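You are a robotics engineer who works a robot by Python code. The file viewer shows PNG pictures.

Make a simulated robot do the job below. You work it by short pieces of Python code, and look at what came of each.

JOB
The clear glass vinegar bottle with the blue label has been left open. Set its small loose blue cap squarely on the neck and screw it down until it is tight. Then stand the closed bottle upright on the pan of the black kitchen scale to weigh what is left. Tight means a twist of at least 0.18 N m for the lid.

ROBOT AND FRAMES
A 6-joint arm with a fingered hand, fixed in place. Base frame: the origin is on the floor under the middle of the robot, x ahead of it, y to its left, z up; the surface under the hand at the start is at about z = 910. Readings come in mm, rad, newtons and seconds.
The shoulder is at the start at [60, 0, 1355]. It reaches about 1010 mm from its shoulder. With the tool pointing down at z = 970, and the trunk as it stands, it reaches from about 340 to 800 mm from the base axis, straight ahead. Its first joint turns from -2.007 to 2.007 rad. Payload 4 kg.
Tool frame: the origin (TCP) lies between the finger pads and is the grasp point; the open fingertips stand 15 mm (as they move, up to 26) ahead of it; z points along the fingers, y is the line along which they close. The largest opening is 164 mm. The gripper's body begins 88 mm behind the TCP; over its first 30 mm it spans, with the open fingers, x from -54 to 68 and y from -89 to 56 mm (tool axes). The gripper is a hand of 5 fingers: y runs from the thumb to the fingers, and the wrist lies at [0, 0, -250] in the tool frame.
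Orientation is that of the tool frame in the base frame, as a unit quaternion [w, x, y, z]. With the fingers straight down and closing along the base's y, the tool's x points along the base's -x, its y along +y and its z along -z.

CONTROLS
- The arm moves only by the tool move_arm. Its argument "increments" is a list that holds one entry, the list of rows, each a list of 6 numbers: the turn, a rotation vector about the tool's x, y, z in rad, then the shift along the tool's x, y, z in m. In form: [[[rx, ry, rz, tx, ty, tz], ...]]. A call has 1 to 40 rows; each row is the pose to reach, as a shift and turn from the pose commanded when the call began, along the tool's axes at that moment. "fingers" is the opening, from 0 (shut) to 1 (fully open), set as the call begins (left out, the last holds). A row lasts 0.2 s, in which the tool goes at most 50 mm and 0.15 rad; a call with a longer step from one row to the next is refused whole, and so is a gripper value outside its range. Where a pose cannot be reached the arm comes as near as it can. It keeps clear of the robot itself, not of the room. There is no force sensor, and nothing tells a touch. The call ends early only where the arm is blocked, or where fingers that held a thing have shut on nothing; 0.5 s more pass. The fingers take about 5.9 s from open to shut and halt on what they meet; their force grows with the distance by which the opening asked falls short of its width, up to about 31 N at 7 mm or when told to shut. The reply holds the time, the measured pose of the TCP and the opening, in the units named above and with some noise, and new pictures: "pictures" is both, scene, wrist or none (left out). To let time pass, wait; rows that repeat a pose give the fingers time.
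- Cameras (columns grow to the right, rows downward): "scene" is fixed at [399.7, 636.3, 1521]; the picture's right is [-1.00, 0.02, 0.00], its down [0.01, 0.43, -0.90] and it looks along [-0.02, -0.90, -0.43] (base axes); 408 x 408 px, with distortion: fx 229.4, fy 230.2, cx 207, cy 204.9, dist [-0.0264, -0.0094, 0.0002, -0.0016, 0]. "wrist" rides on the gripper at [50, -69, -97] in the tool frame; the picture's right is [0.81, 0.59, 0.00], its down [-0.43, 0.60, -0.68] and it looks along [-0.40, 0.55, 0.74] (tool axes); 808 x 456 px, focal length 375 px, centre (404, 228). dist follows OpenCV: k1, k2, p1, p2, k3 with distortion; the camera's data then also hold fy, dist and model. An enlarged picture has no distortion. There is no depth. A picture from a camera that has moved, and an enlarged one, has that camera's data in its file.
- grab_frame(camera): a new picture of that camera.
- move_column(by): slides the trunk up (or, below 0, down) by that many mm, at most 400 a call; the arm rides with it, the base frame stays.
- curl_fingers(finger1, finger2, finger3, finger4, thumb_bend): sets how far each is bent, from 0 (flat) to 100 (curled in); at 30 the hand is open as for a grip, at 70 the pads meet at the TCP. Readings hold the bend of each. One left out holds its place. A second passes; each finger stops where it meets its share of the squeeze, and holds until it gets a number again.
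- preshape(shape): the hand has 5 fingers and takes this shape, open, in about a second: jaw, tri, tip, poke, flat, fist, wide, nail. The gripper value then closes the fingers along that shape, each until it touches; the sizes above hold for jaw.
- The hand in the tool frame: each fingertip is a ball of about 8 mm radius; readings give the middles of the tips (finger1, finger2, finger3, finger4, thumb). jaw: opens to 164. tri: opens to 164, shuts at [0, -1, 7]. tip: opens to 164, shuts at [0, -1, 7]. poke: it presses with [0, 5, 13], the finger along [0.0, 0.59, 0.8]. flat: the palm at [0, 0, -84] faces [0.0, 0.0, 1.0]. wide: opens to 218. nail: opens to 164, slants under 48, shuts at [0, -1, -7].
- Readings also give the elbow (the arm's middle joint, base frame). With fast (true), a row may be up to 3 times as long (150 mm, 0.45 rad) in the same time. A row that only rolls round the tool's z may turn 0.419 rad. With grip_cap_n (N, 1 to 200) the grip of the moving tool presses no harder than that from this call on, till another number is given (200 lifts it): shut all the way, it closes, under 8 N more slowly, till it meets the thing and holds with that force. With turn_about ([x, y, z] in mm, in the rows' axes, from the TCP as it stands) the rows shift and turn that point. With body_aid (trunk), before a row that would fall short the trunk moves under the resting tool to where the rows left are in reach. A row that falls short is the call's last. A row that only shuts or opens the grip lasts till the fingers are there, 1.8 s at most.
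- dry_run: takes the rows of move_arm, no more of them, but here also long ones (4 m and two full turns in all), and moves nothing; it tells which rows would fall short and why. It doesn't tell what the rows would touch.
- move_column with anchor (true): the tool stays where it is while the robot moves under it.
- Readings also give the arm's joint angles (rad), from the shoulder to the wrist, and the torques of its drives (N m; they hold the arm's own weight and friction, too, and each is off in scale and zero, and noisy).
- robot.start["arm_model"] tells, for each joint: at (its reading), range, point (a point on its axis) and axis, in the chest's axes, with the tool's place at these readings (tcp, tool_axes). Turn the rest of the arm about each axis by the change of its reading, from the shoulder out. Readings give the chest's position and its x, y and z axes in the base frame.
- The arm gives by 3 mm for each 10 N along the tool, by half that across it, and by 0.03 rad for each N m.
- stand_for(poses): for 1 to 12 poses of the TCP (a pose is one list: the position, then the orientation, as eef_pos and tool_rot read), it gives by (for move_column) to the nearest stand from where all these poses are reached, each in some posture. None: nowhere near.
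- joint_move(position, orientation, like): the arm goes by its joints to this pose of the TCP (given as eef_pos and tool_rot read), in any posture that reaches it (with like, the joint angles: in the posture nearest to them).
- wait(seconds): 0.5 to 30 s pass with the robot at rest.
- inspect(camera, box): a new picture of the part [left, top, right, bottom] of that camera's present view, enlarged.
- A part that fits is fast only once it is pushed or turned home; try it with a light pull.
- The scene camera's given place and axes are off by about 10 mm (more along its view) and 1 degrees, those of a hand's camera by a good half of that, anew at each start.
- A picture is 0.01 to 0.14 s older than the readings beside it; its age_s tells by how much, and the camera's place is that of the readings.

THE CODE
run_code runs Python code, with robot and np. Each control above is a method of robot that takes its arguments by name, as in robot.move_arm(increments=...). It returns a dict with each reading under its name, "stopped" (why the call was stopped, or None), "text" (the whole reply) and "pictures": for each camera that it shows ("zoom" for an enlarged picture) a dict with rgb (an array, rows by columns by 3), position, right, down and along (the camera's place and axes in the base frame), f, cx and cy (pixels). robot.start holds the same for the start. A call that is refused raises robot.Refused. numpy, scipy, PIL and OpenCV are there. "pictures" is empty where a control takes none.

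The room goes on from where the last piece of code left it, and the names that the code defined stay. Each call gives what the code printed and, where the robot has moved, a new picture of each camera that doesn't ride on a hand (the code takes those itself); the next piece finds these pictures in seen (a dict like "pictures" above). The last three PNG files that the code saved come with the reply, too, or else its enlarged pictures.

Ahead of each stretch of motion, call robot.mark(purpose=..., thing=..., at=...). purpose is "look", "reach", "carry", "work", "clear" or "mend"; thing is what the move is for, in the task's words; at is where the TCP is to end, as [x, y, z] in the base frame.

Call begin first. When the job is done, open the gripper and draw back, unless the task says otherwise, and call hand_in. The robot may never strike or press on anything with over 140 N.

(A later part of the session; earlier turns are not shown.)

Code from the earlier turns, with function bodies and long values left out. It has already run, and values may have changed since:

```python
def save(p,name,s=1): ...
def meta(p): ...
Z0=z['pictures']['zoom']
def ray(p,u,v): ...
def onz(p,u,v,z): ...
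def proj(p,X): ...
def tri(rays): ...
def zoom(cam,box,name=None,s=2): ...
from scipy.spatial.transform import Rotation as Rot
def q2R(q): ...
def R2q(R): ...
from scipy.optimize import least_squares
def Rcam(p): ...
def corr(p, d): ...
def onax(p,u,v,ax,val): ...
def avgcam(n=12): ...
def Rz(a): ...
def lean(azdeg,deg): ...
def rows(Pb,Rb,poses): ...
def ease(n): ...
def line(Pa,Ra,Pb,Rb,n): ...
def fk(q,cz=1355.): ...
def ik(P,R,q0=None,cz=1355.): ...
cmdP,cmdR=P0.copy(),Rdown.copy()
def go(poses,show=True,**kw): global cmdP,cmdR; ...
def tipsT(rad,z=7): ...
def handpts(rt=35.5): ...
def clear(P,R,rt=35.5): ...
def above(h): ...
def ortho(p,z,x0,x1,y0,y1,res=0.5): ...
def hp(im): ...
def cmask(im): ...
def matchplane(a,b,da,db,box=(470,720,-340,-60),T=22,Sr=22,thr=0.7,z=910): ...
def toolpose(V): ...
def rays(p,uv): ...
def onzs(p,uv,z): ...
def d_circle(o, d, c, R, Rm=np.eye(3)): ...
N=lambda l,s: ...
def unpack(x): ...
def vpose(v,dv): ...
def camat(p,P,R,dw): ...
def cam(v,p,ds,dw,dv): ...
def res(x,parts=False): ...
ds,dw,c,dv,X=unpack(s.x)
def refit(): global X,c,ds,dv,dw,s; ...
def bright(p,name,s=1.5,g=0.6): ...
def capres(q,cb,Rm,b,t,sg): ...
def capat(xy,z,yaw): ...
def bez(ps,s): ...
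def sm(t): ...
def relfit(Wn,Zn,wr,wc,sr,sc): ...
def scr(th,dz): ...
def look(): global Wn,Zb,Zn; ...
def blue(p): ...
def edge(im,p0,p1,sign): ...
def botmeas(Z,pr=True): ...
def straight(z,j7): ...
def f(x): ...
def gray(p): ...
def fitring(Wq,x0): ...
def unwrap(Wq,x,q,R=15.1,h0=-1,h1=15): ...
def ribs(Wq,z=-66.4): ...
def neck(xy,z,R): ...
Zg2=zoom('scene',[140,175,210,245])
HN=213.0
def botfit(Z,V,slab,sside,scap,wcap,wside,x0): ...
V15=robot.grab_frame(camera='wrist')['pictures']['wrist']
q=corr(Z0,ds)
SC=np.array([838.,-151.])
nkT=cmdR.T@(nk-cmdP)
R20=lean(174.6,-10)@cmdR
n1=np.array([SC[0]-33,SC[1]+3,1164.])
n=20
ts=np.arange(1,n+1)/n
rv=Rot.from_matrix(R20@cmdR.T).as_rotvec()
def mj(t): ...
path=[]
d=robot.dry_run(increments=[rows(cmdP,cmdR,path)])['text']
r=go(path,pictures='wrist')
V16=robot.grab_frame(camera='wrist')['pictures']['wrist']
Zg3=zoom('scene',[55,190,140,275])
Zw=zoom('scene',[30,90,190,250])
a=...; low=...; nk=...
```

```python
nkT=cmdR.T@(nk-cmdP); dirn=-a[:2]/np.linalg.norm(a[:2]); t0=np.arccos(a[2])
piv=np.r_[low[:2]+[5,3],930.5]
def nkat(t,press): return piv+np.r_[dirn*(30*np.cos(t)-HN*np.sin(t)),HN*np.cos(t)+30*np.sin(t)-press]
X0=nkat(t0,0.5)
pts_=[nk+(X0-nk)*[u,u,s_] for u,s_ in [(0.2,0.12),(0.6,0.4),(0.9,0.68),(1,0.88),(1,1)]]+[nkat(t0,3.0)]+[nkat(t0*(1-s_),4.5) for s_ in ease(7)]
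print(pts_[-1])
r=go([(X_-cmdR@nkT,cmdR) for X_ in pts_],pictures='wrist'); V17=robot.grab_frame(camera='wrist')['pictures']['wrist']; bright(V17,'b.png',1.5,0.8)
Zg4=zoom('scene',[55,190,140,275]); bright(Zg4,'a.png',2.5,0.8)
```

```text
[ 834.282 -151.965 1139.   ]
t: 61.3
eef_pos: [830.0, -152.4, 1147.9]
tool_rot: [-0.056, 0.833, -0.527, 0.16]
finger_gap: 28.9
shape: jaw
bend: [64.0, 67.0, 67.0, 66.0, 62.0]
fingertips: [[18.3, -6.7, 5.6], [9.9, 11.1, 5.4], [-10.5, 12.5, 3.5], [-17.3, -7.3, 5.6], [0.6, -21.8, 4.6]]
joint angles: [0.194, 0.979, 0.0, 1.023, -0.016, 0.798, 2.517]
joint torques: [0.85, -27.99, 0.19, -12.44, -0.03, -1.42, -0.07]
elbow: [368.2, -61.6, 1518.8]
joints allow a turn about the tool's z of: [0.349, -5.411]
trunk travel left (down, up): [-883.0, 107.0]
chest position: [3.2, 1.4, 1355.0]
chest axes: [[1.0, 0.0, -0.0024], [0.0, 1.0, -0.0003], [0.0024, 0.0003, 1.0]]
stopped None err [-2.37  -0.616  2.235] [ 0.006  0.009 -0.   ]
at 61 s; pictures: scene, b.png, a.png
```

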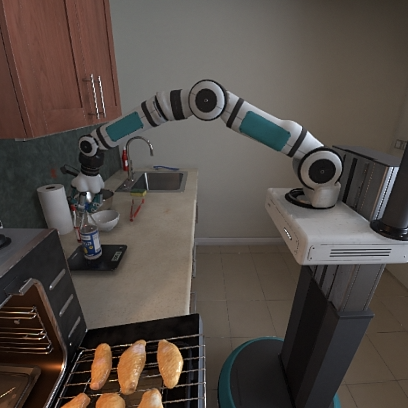

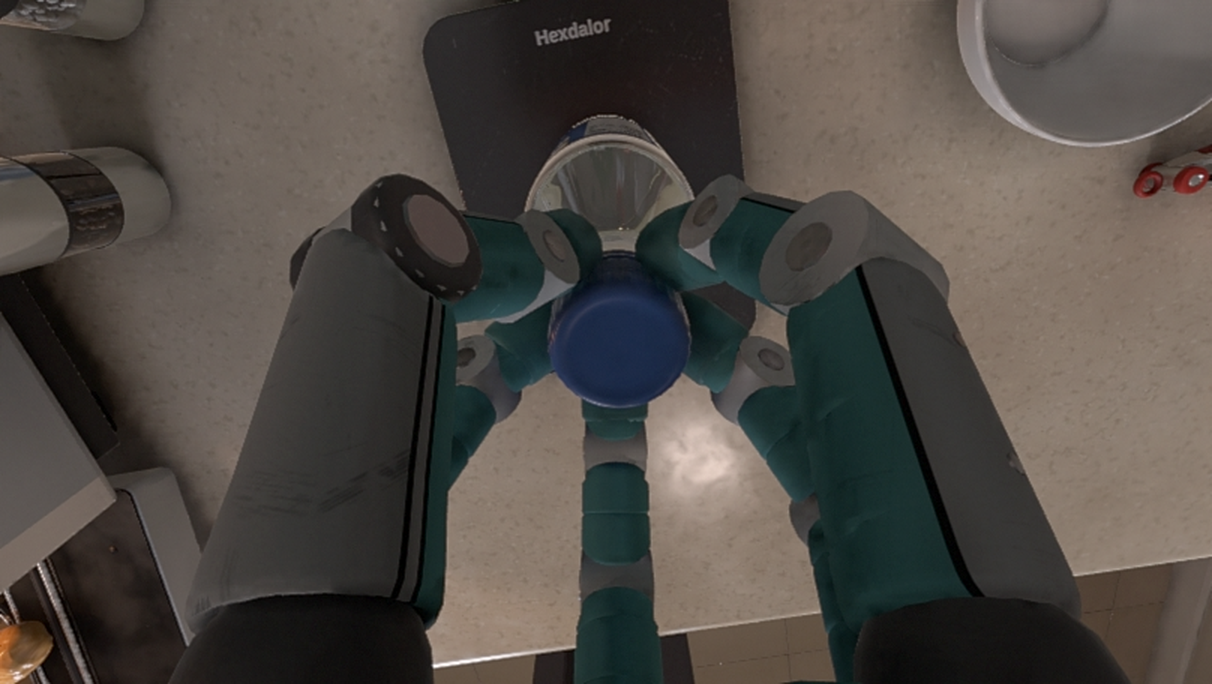

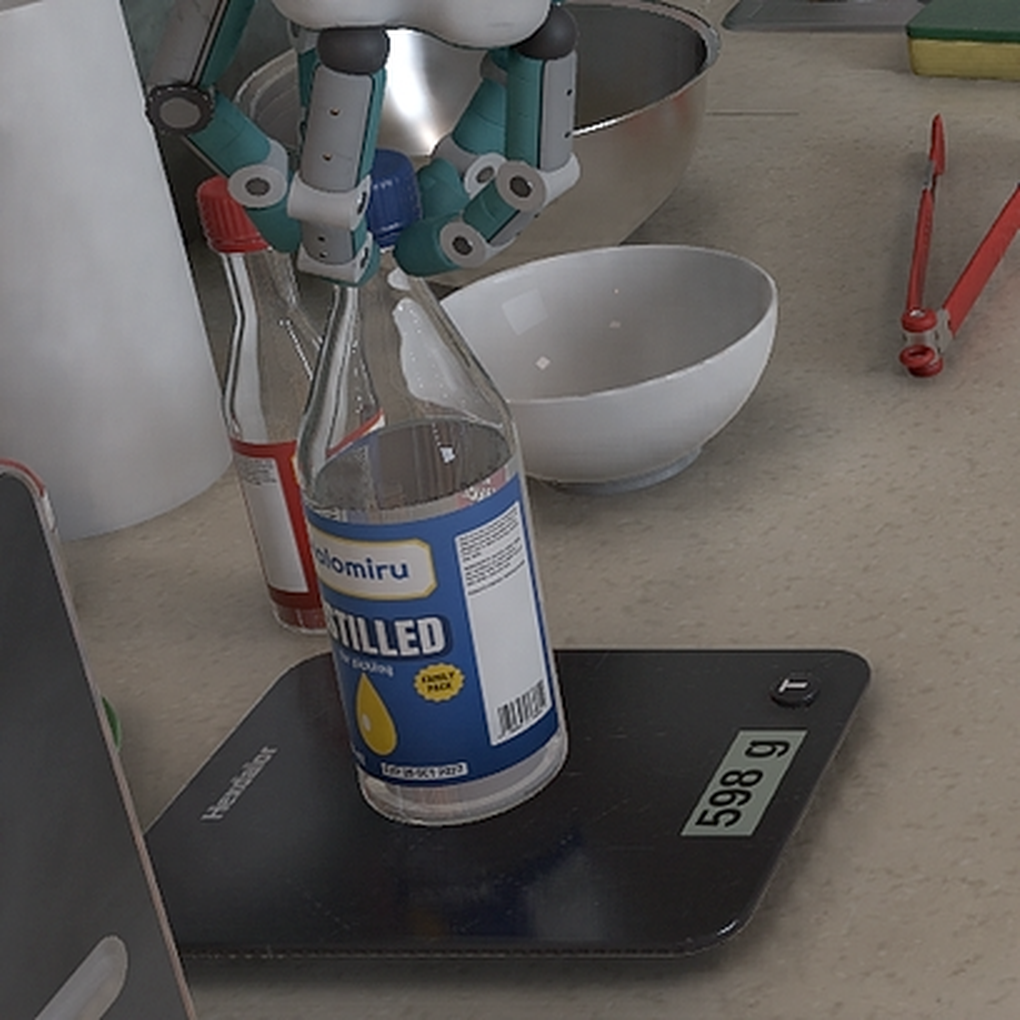

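```python
nk,a,base,low=botfit(Zg4,V17,N([(360,770),(385,783),(430,787),(480,779),(525,760),(555,735)],2.5),N([(303,510),(352,750),(523,475),(560,715)],2.5),N([(385,149),(405,156)],2.5),
 N([(620,407),(578,393),(552,355),(663,393),(689,355)],1.5),N([(562,142),(540,175),(658,142),(682,175)],1.5),[834,-152,1143,0,-0.03])
```

```text
neck [ 832.095 -152.571 1142.138] tilt 2.94 toward 164.9 base [ 842.64  -155.42   929.418] low [ 813.568 -147.564  927.876] sh [-0.372 -0.86   1.132] rms 0.81
at 61 s; pictures: none, as the robot has not moved
```

```python
dxy=(base-nk)[:2]*1.1
r=go([(cmdP+np.r_[dxy*s_,-z],cmdR) for s_,z in [(0.03,2.0),(0.25,3.3),(0.6,3.8),(0.88,4.2),(1,4.3)]],pictures='wrist'); V18=robot.grab_frame(camera='wrist')['pictures']['wrist']; bright(V18,'b.png',1.5,0.8)
Zg5=zoom('scene',[55,190,140,275]); bright(Zg5,'a.png',2.5,0.8)
```

```text
t: 62.4
eef_pos: [840.0, -154.3, 1146.9]
tool_rot: [-0.056, 0.833, -0.528, 0.158]
finger_gap: 28.7
shape: jaw
bend: [64.0, 67.0, 67.0, 66.0, 62.0]
fingertips: [[19.8, -8.3, 6.1], [10.5, 10.7, 5.5], [-10.5, 12.5, 3.5], [-16.4, -6.8, 4.5], [0.1, -22.6, 6.5]]
joint angles: [0.194, 1.031, 0.0, 0.93, -0.014, 0.84, 2.515]
joint torques: [0.14, -23.28, 0.27, -9.93, -0.04, -1.49, -0.06]
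elbow: [379.2, -60.1, 1502.5]
joints allow a turn about the tool's z of: [0.349, -5.411]
trunk travel left (down, up): [-883.0, 107.0]
chest position: [1.8, 1.5, 1354.7]
chest axes: [[1.0, 0.0, -0.0013], [0.0, 1.0, -0.0005], [0.0013, 0.0005, 1.0]]
stopped None err [-3.969  0.619  5.535] [ 0.008  0.012 -0.002]
at 62 s; pictures: scene, b.png, a.png
```

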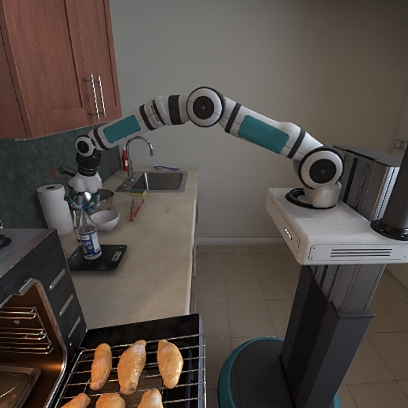

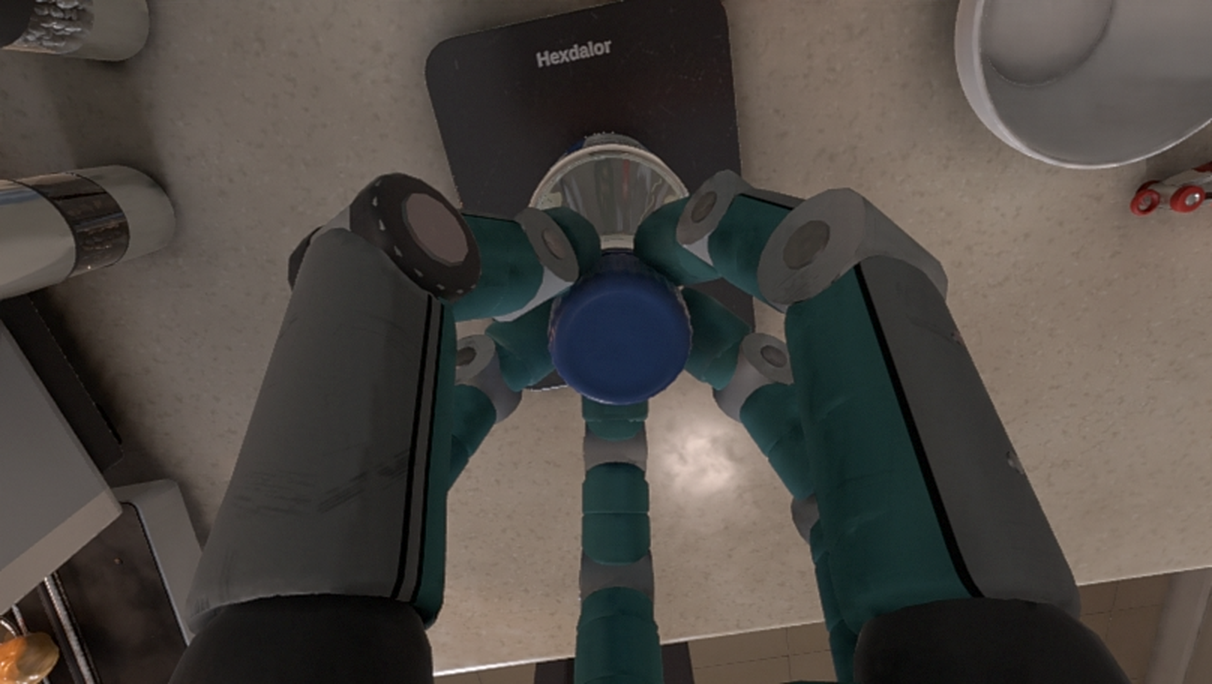

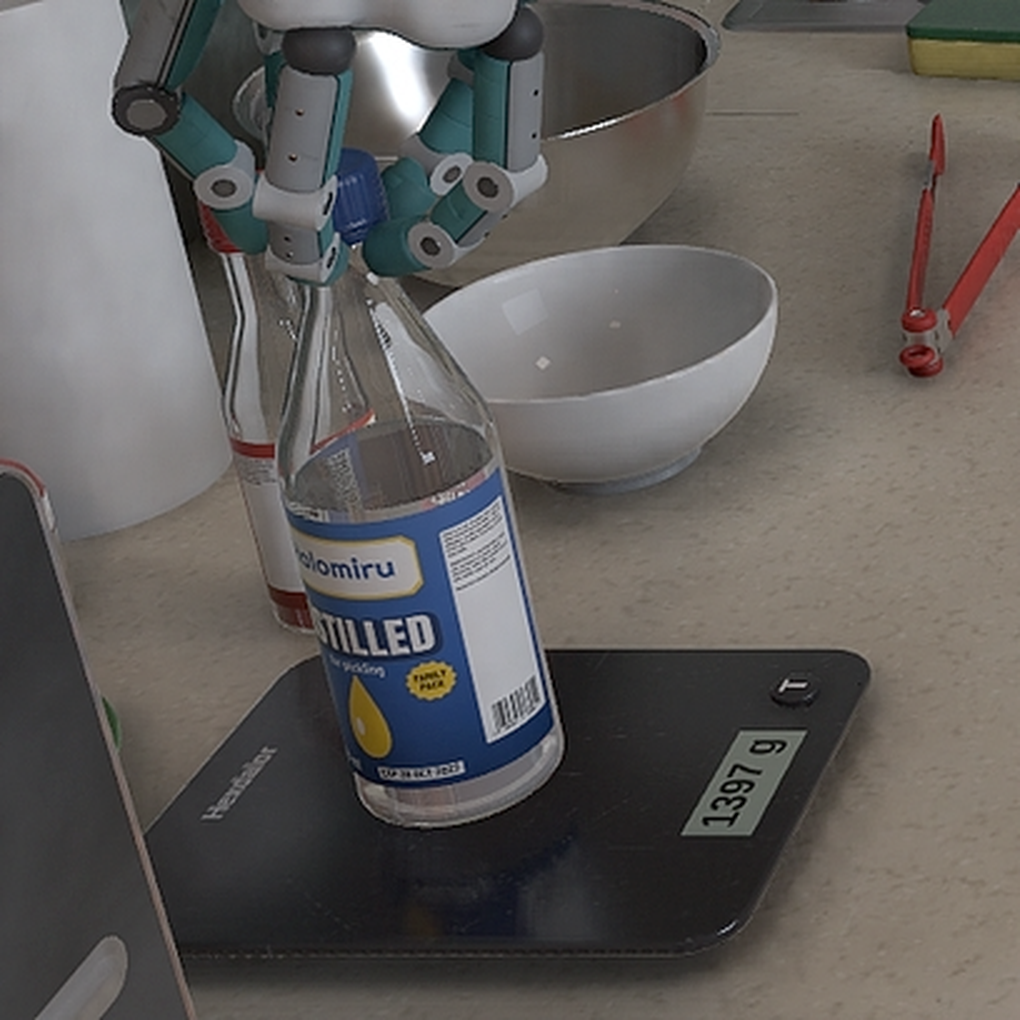

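```python
nk,a,base,low=botfit(Zg5,V18,N([(357,773),(385,785),(430,787),(480,777),(525,756),(553,728)],2.5),N([(286,512),(346,752),(503,467),(553,710)],2.5),N([(350,148),(370,153)],2.5),
 N([(621,404),(579,390),(553,352),(664,390),(690,352)],1.5),[],[843,-155,1143,0,0.001])
assert a[2]>np.cos(np.radians(1.5))
P1_=cmdP+[-2.5,0.4,4.0]; bk=np.array([np.cos(np.radians(169)),np.sin(np.radians(169)),0]); Pend=P1_+bk*230+[0,0,95]
path=[(bez([P1_,P1_+bk*25+[0,0,30],P1_+bk*130+[0,0,65],Pend],s_),cmdR) for s_ in ease(12)]
bot=base[:2].copy(); print([float(clear(P-[0,0,13],R,44)[0][0]) for P,R in path]); print([(P-R[:,2]*250).round(0).tolist() for P,R in path[:7]])
robot.mark(purpose='clear',thing='vinegar bottle',at=[float(v) for v in Pend])
r=go(line(cmdP,cmdR,P1_,cmdR,3),fingers=0.45,show=False); print(r['finger_gap'],r['fingertips'])
Zr=zoom('scene',[55,190,140,275]); bright(Zr,'b.png',2.5,0.8)
assert min(np.hypot(t[0],t[1]) for t in r['fingertips'])>36
r=go(path,fingers=0.75,pictures='wrist'); bright(r['pictures']['wrist'],'c.png',1.5,0.8)
Zf=zoom('scene',[55,190,140,275]); bright(Zf,'a.png',2.5,0.8)
```

```text
neck [ 844.921 -155.156 1140.932] tilt 0.09 toward 112.8 base [ 845.046 -155.455  927.932] low [ 833.433 -127.79   927.886] sh [-1.72  -1.486  1.118] rms 1.14
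[16.3, 13.3, 10.3, 14.7, 29.8, 55.0, 86.4, 119.4, 150.1, 175.2, 191.9, 197.9]
[[757.0, -134.0, 1382.0], [751.0, -133.0, 1387.0], [741.0, -131.0, 1395.0], [725.0, -128.0, 1404.0], [701.0, -123.0, 1416.0], [673.0, -118.0, 1428.0], [641.0, -112.0, 1440.0]]
47.4 [[27.9, -10.9, 5.9], [17.4, 20.1, 5.6], [-17.4, 21.4, 5.2], [-25.4, -8.6, 6.0], [-0.5, -32.0, 6.2]]
Traceback (most recent call last):
  File "code52", line 11, in <module>
    assert min(np.hypot(t[0],t[1]) for t in r['fingertips'])>36
           ^^^^^^^^^^^^^^^^^^^^^^^^^^^^^^^^^^^^^^^^^^^^^^^^^^^^
AssertionError
at 64 s; pictures: scene, b.png
```

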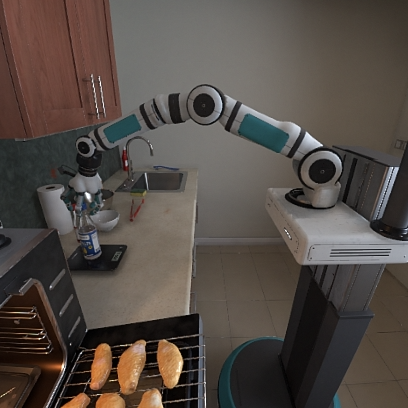

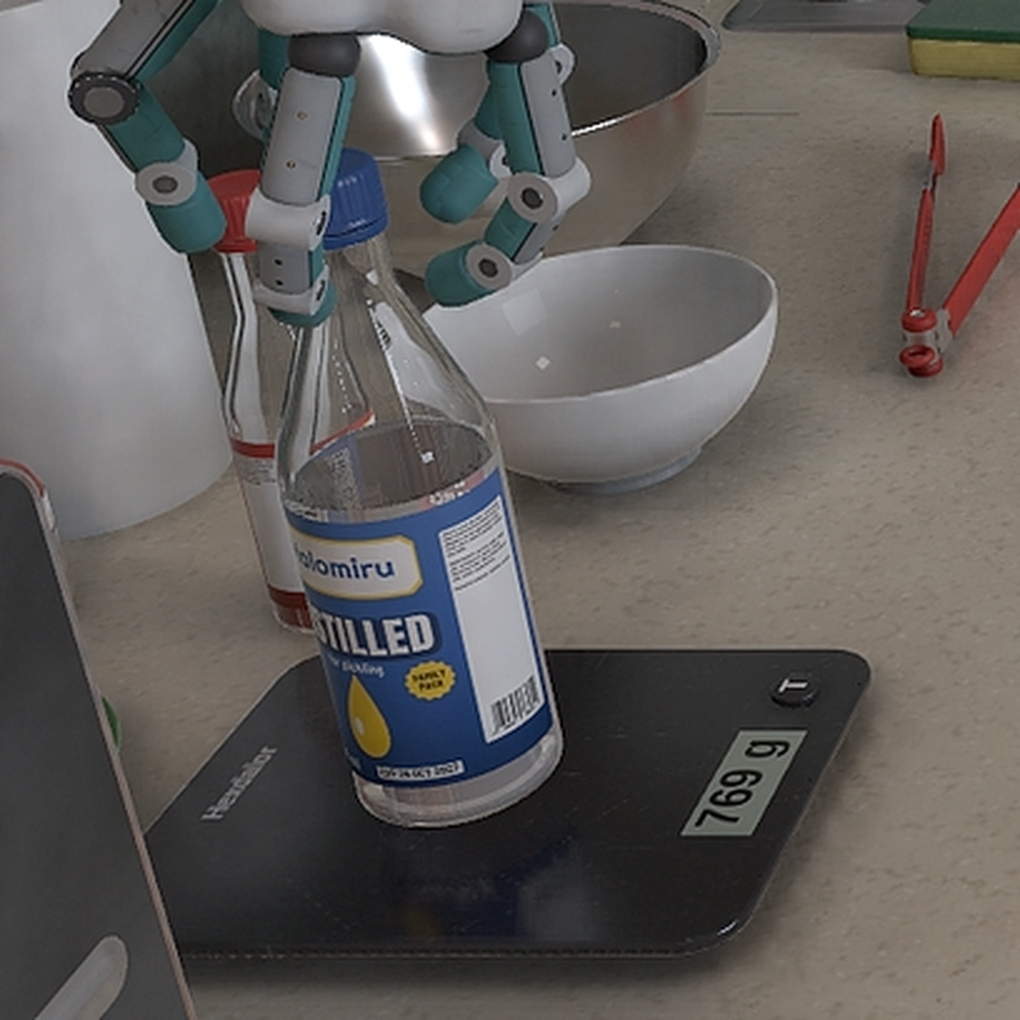

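```python
robot.mark(purpose='clear',thing='vinegar bottle',at=[float(v) for v in Pend])
r=go(path,fingers=0.85,pictures='wrist'); bright(r['pictures']['wrist'],'c.png',1.5,0.8)
Zf=zoom('scene',[55,190,140,275]); bright(Zf,'a.png',2.5,0.8)
Zf2=zoom('scene',[40,140,220,320]); bright(Zf2,'b.png',2,0.8)
```

```text
t: 66.6
eef_pos: [611.5, -109.6, 1243.2]
tool_rot: [-0.054, 0.832, -0.527, 0.165]
finger_gap: 139.3
shape: jaw
bend: [36.0, 36.0, 36.0, 36.0, 36.0]
fingertips: [[73.4, -23.6, 7.1], [45.6, 61.7, 7.1], [-46.2, 62.0, 6.4], [-72.4, -23.5, 7.3], [-0.3, -78.5, 7.2]]
joint angles: [0.188, 0.257, 0.0, 1.946, -0.033, 0.59, 2.534]
joint torques: [0.49, -15.34, 0.11, -9.84, 0.16, -0.46, -0.02]
elbow: [183.4, -26.5, 1684.7]
joints allow a turn about the tool's z of: [0.349, -5.411]
trunk travel left (down, up): [-883.0, 107.0]
chest position: [0.5, 0.9, 1354.7]
chest axes: [[1.0, 0.0, -0.0012], [0.0, 1.0, -0.0005], [0.0012, 0.0005, 1.0]]
stopped None err [-4.194  1.033  2.835] [-0.003  0.002 -0.003]
at 67 s; pictures: scene, c.png, a.png, b.png
```

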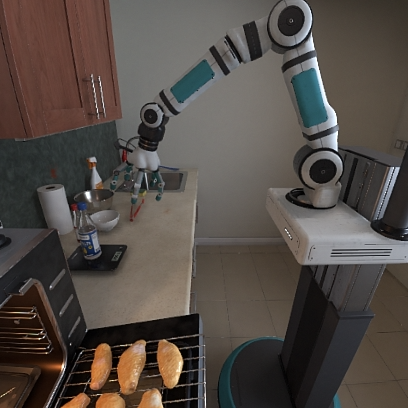

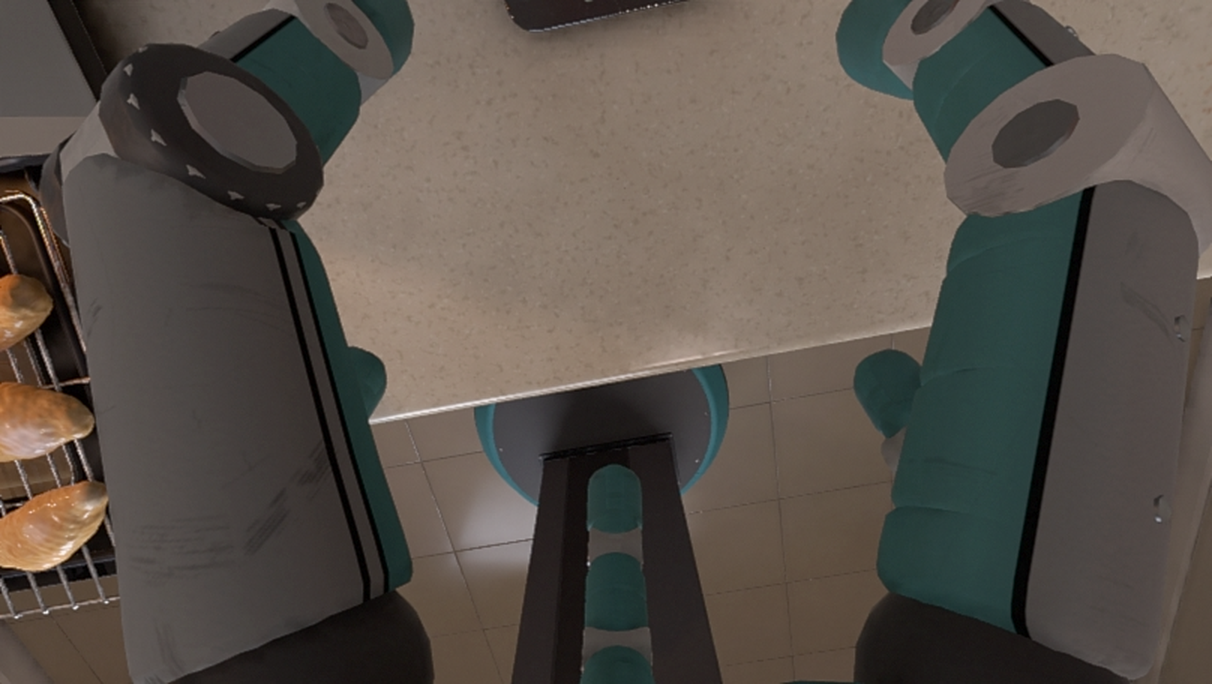

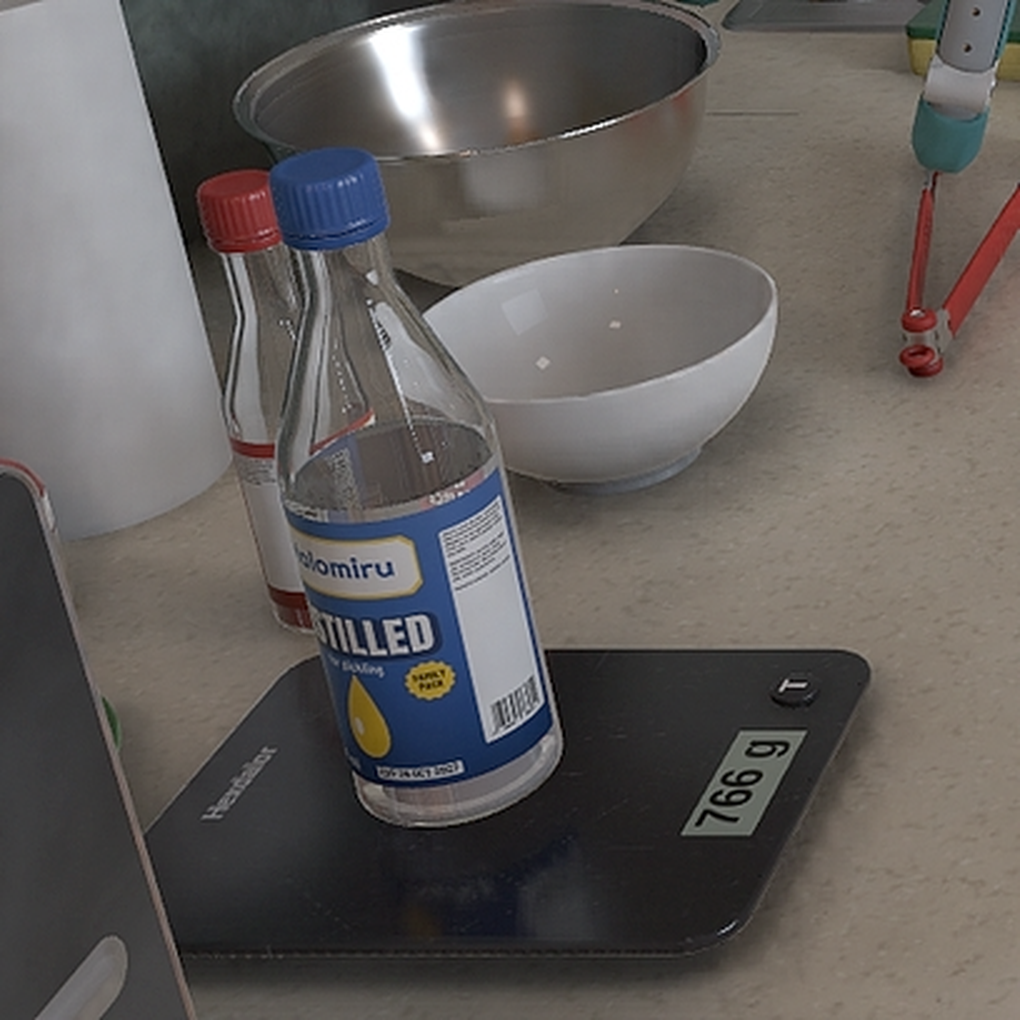

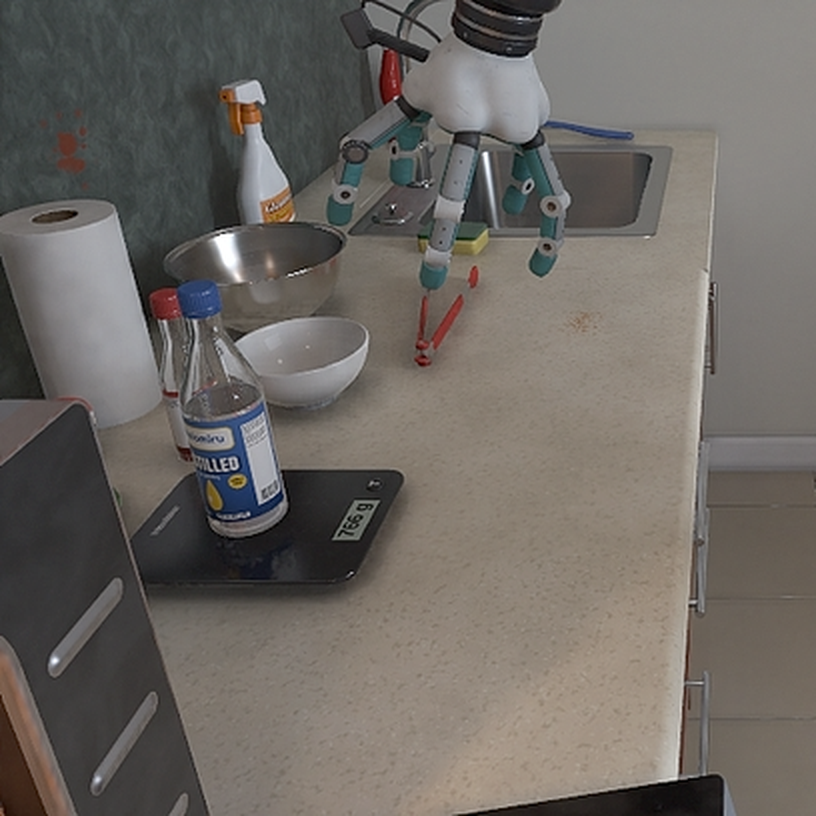

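```python
Zl=zoom('scene',[68,194,98,224]); bright(Zl,'a.png',2.5,0.7)
```

```text
at 67 s; pictures: a.png
```

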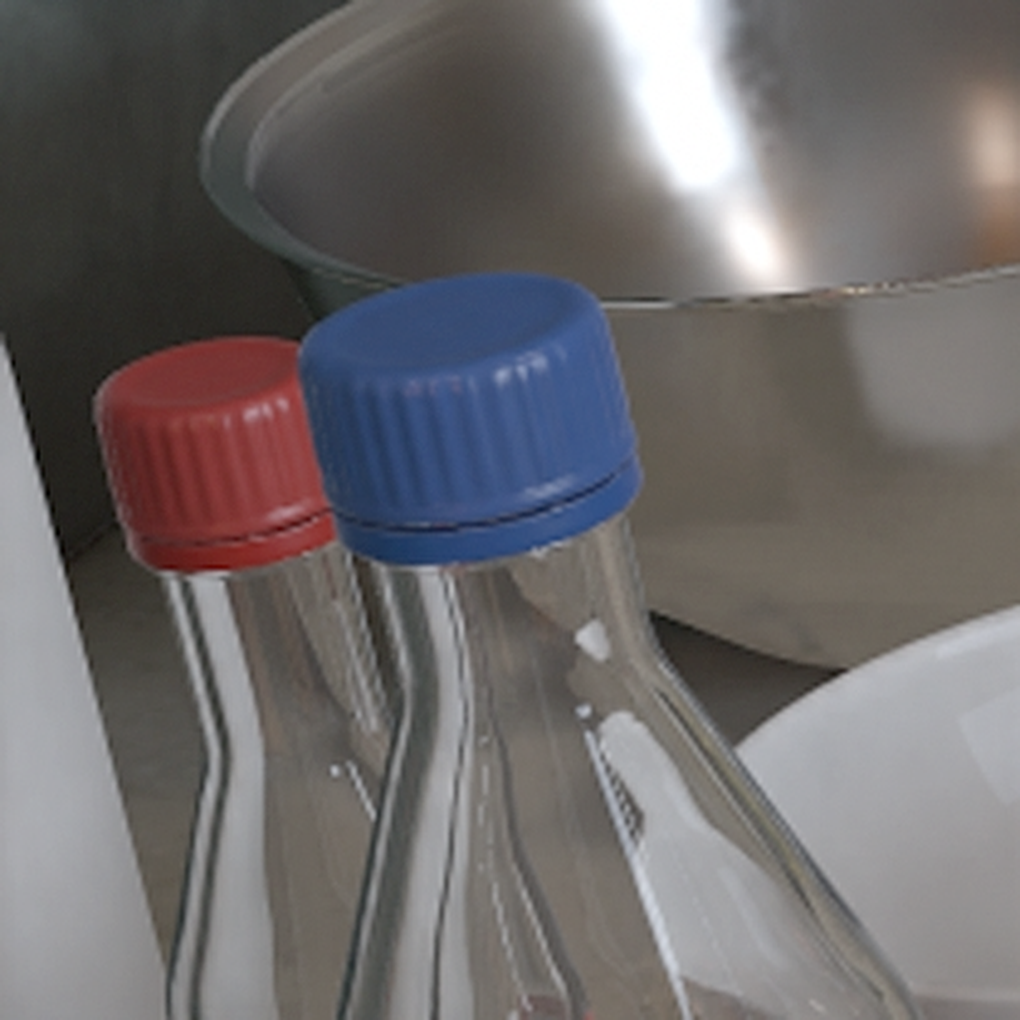

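Request:
hand_in()

```text
Handed in.
```

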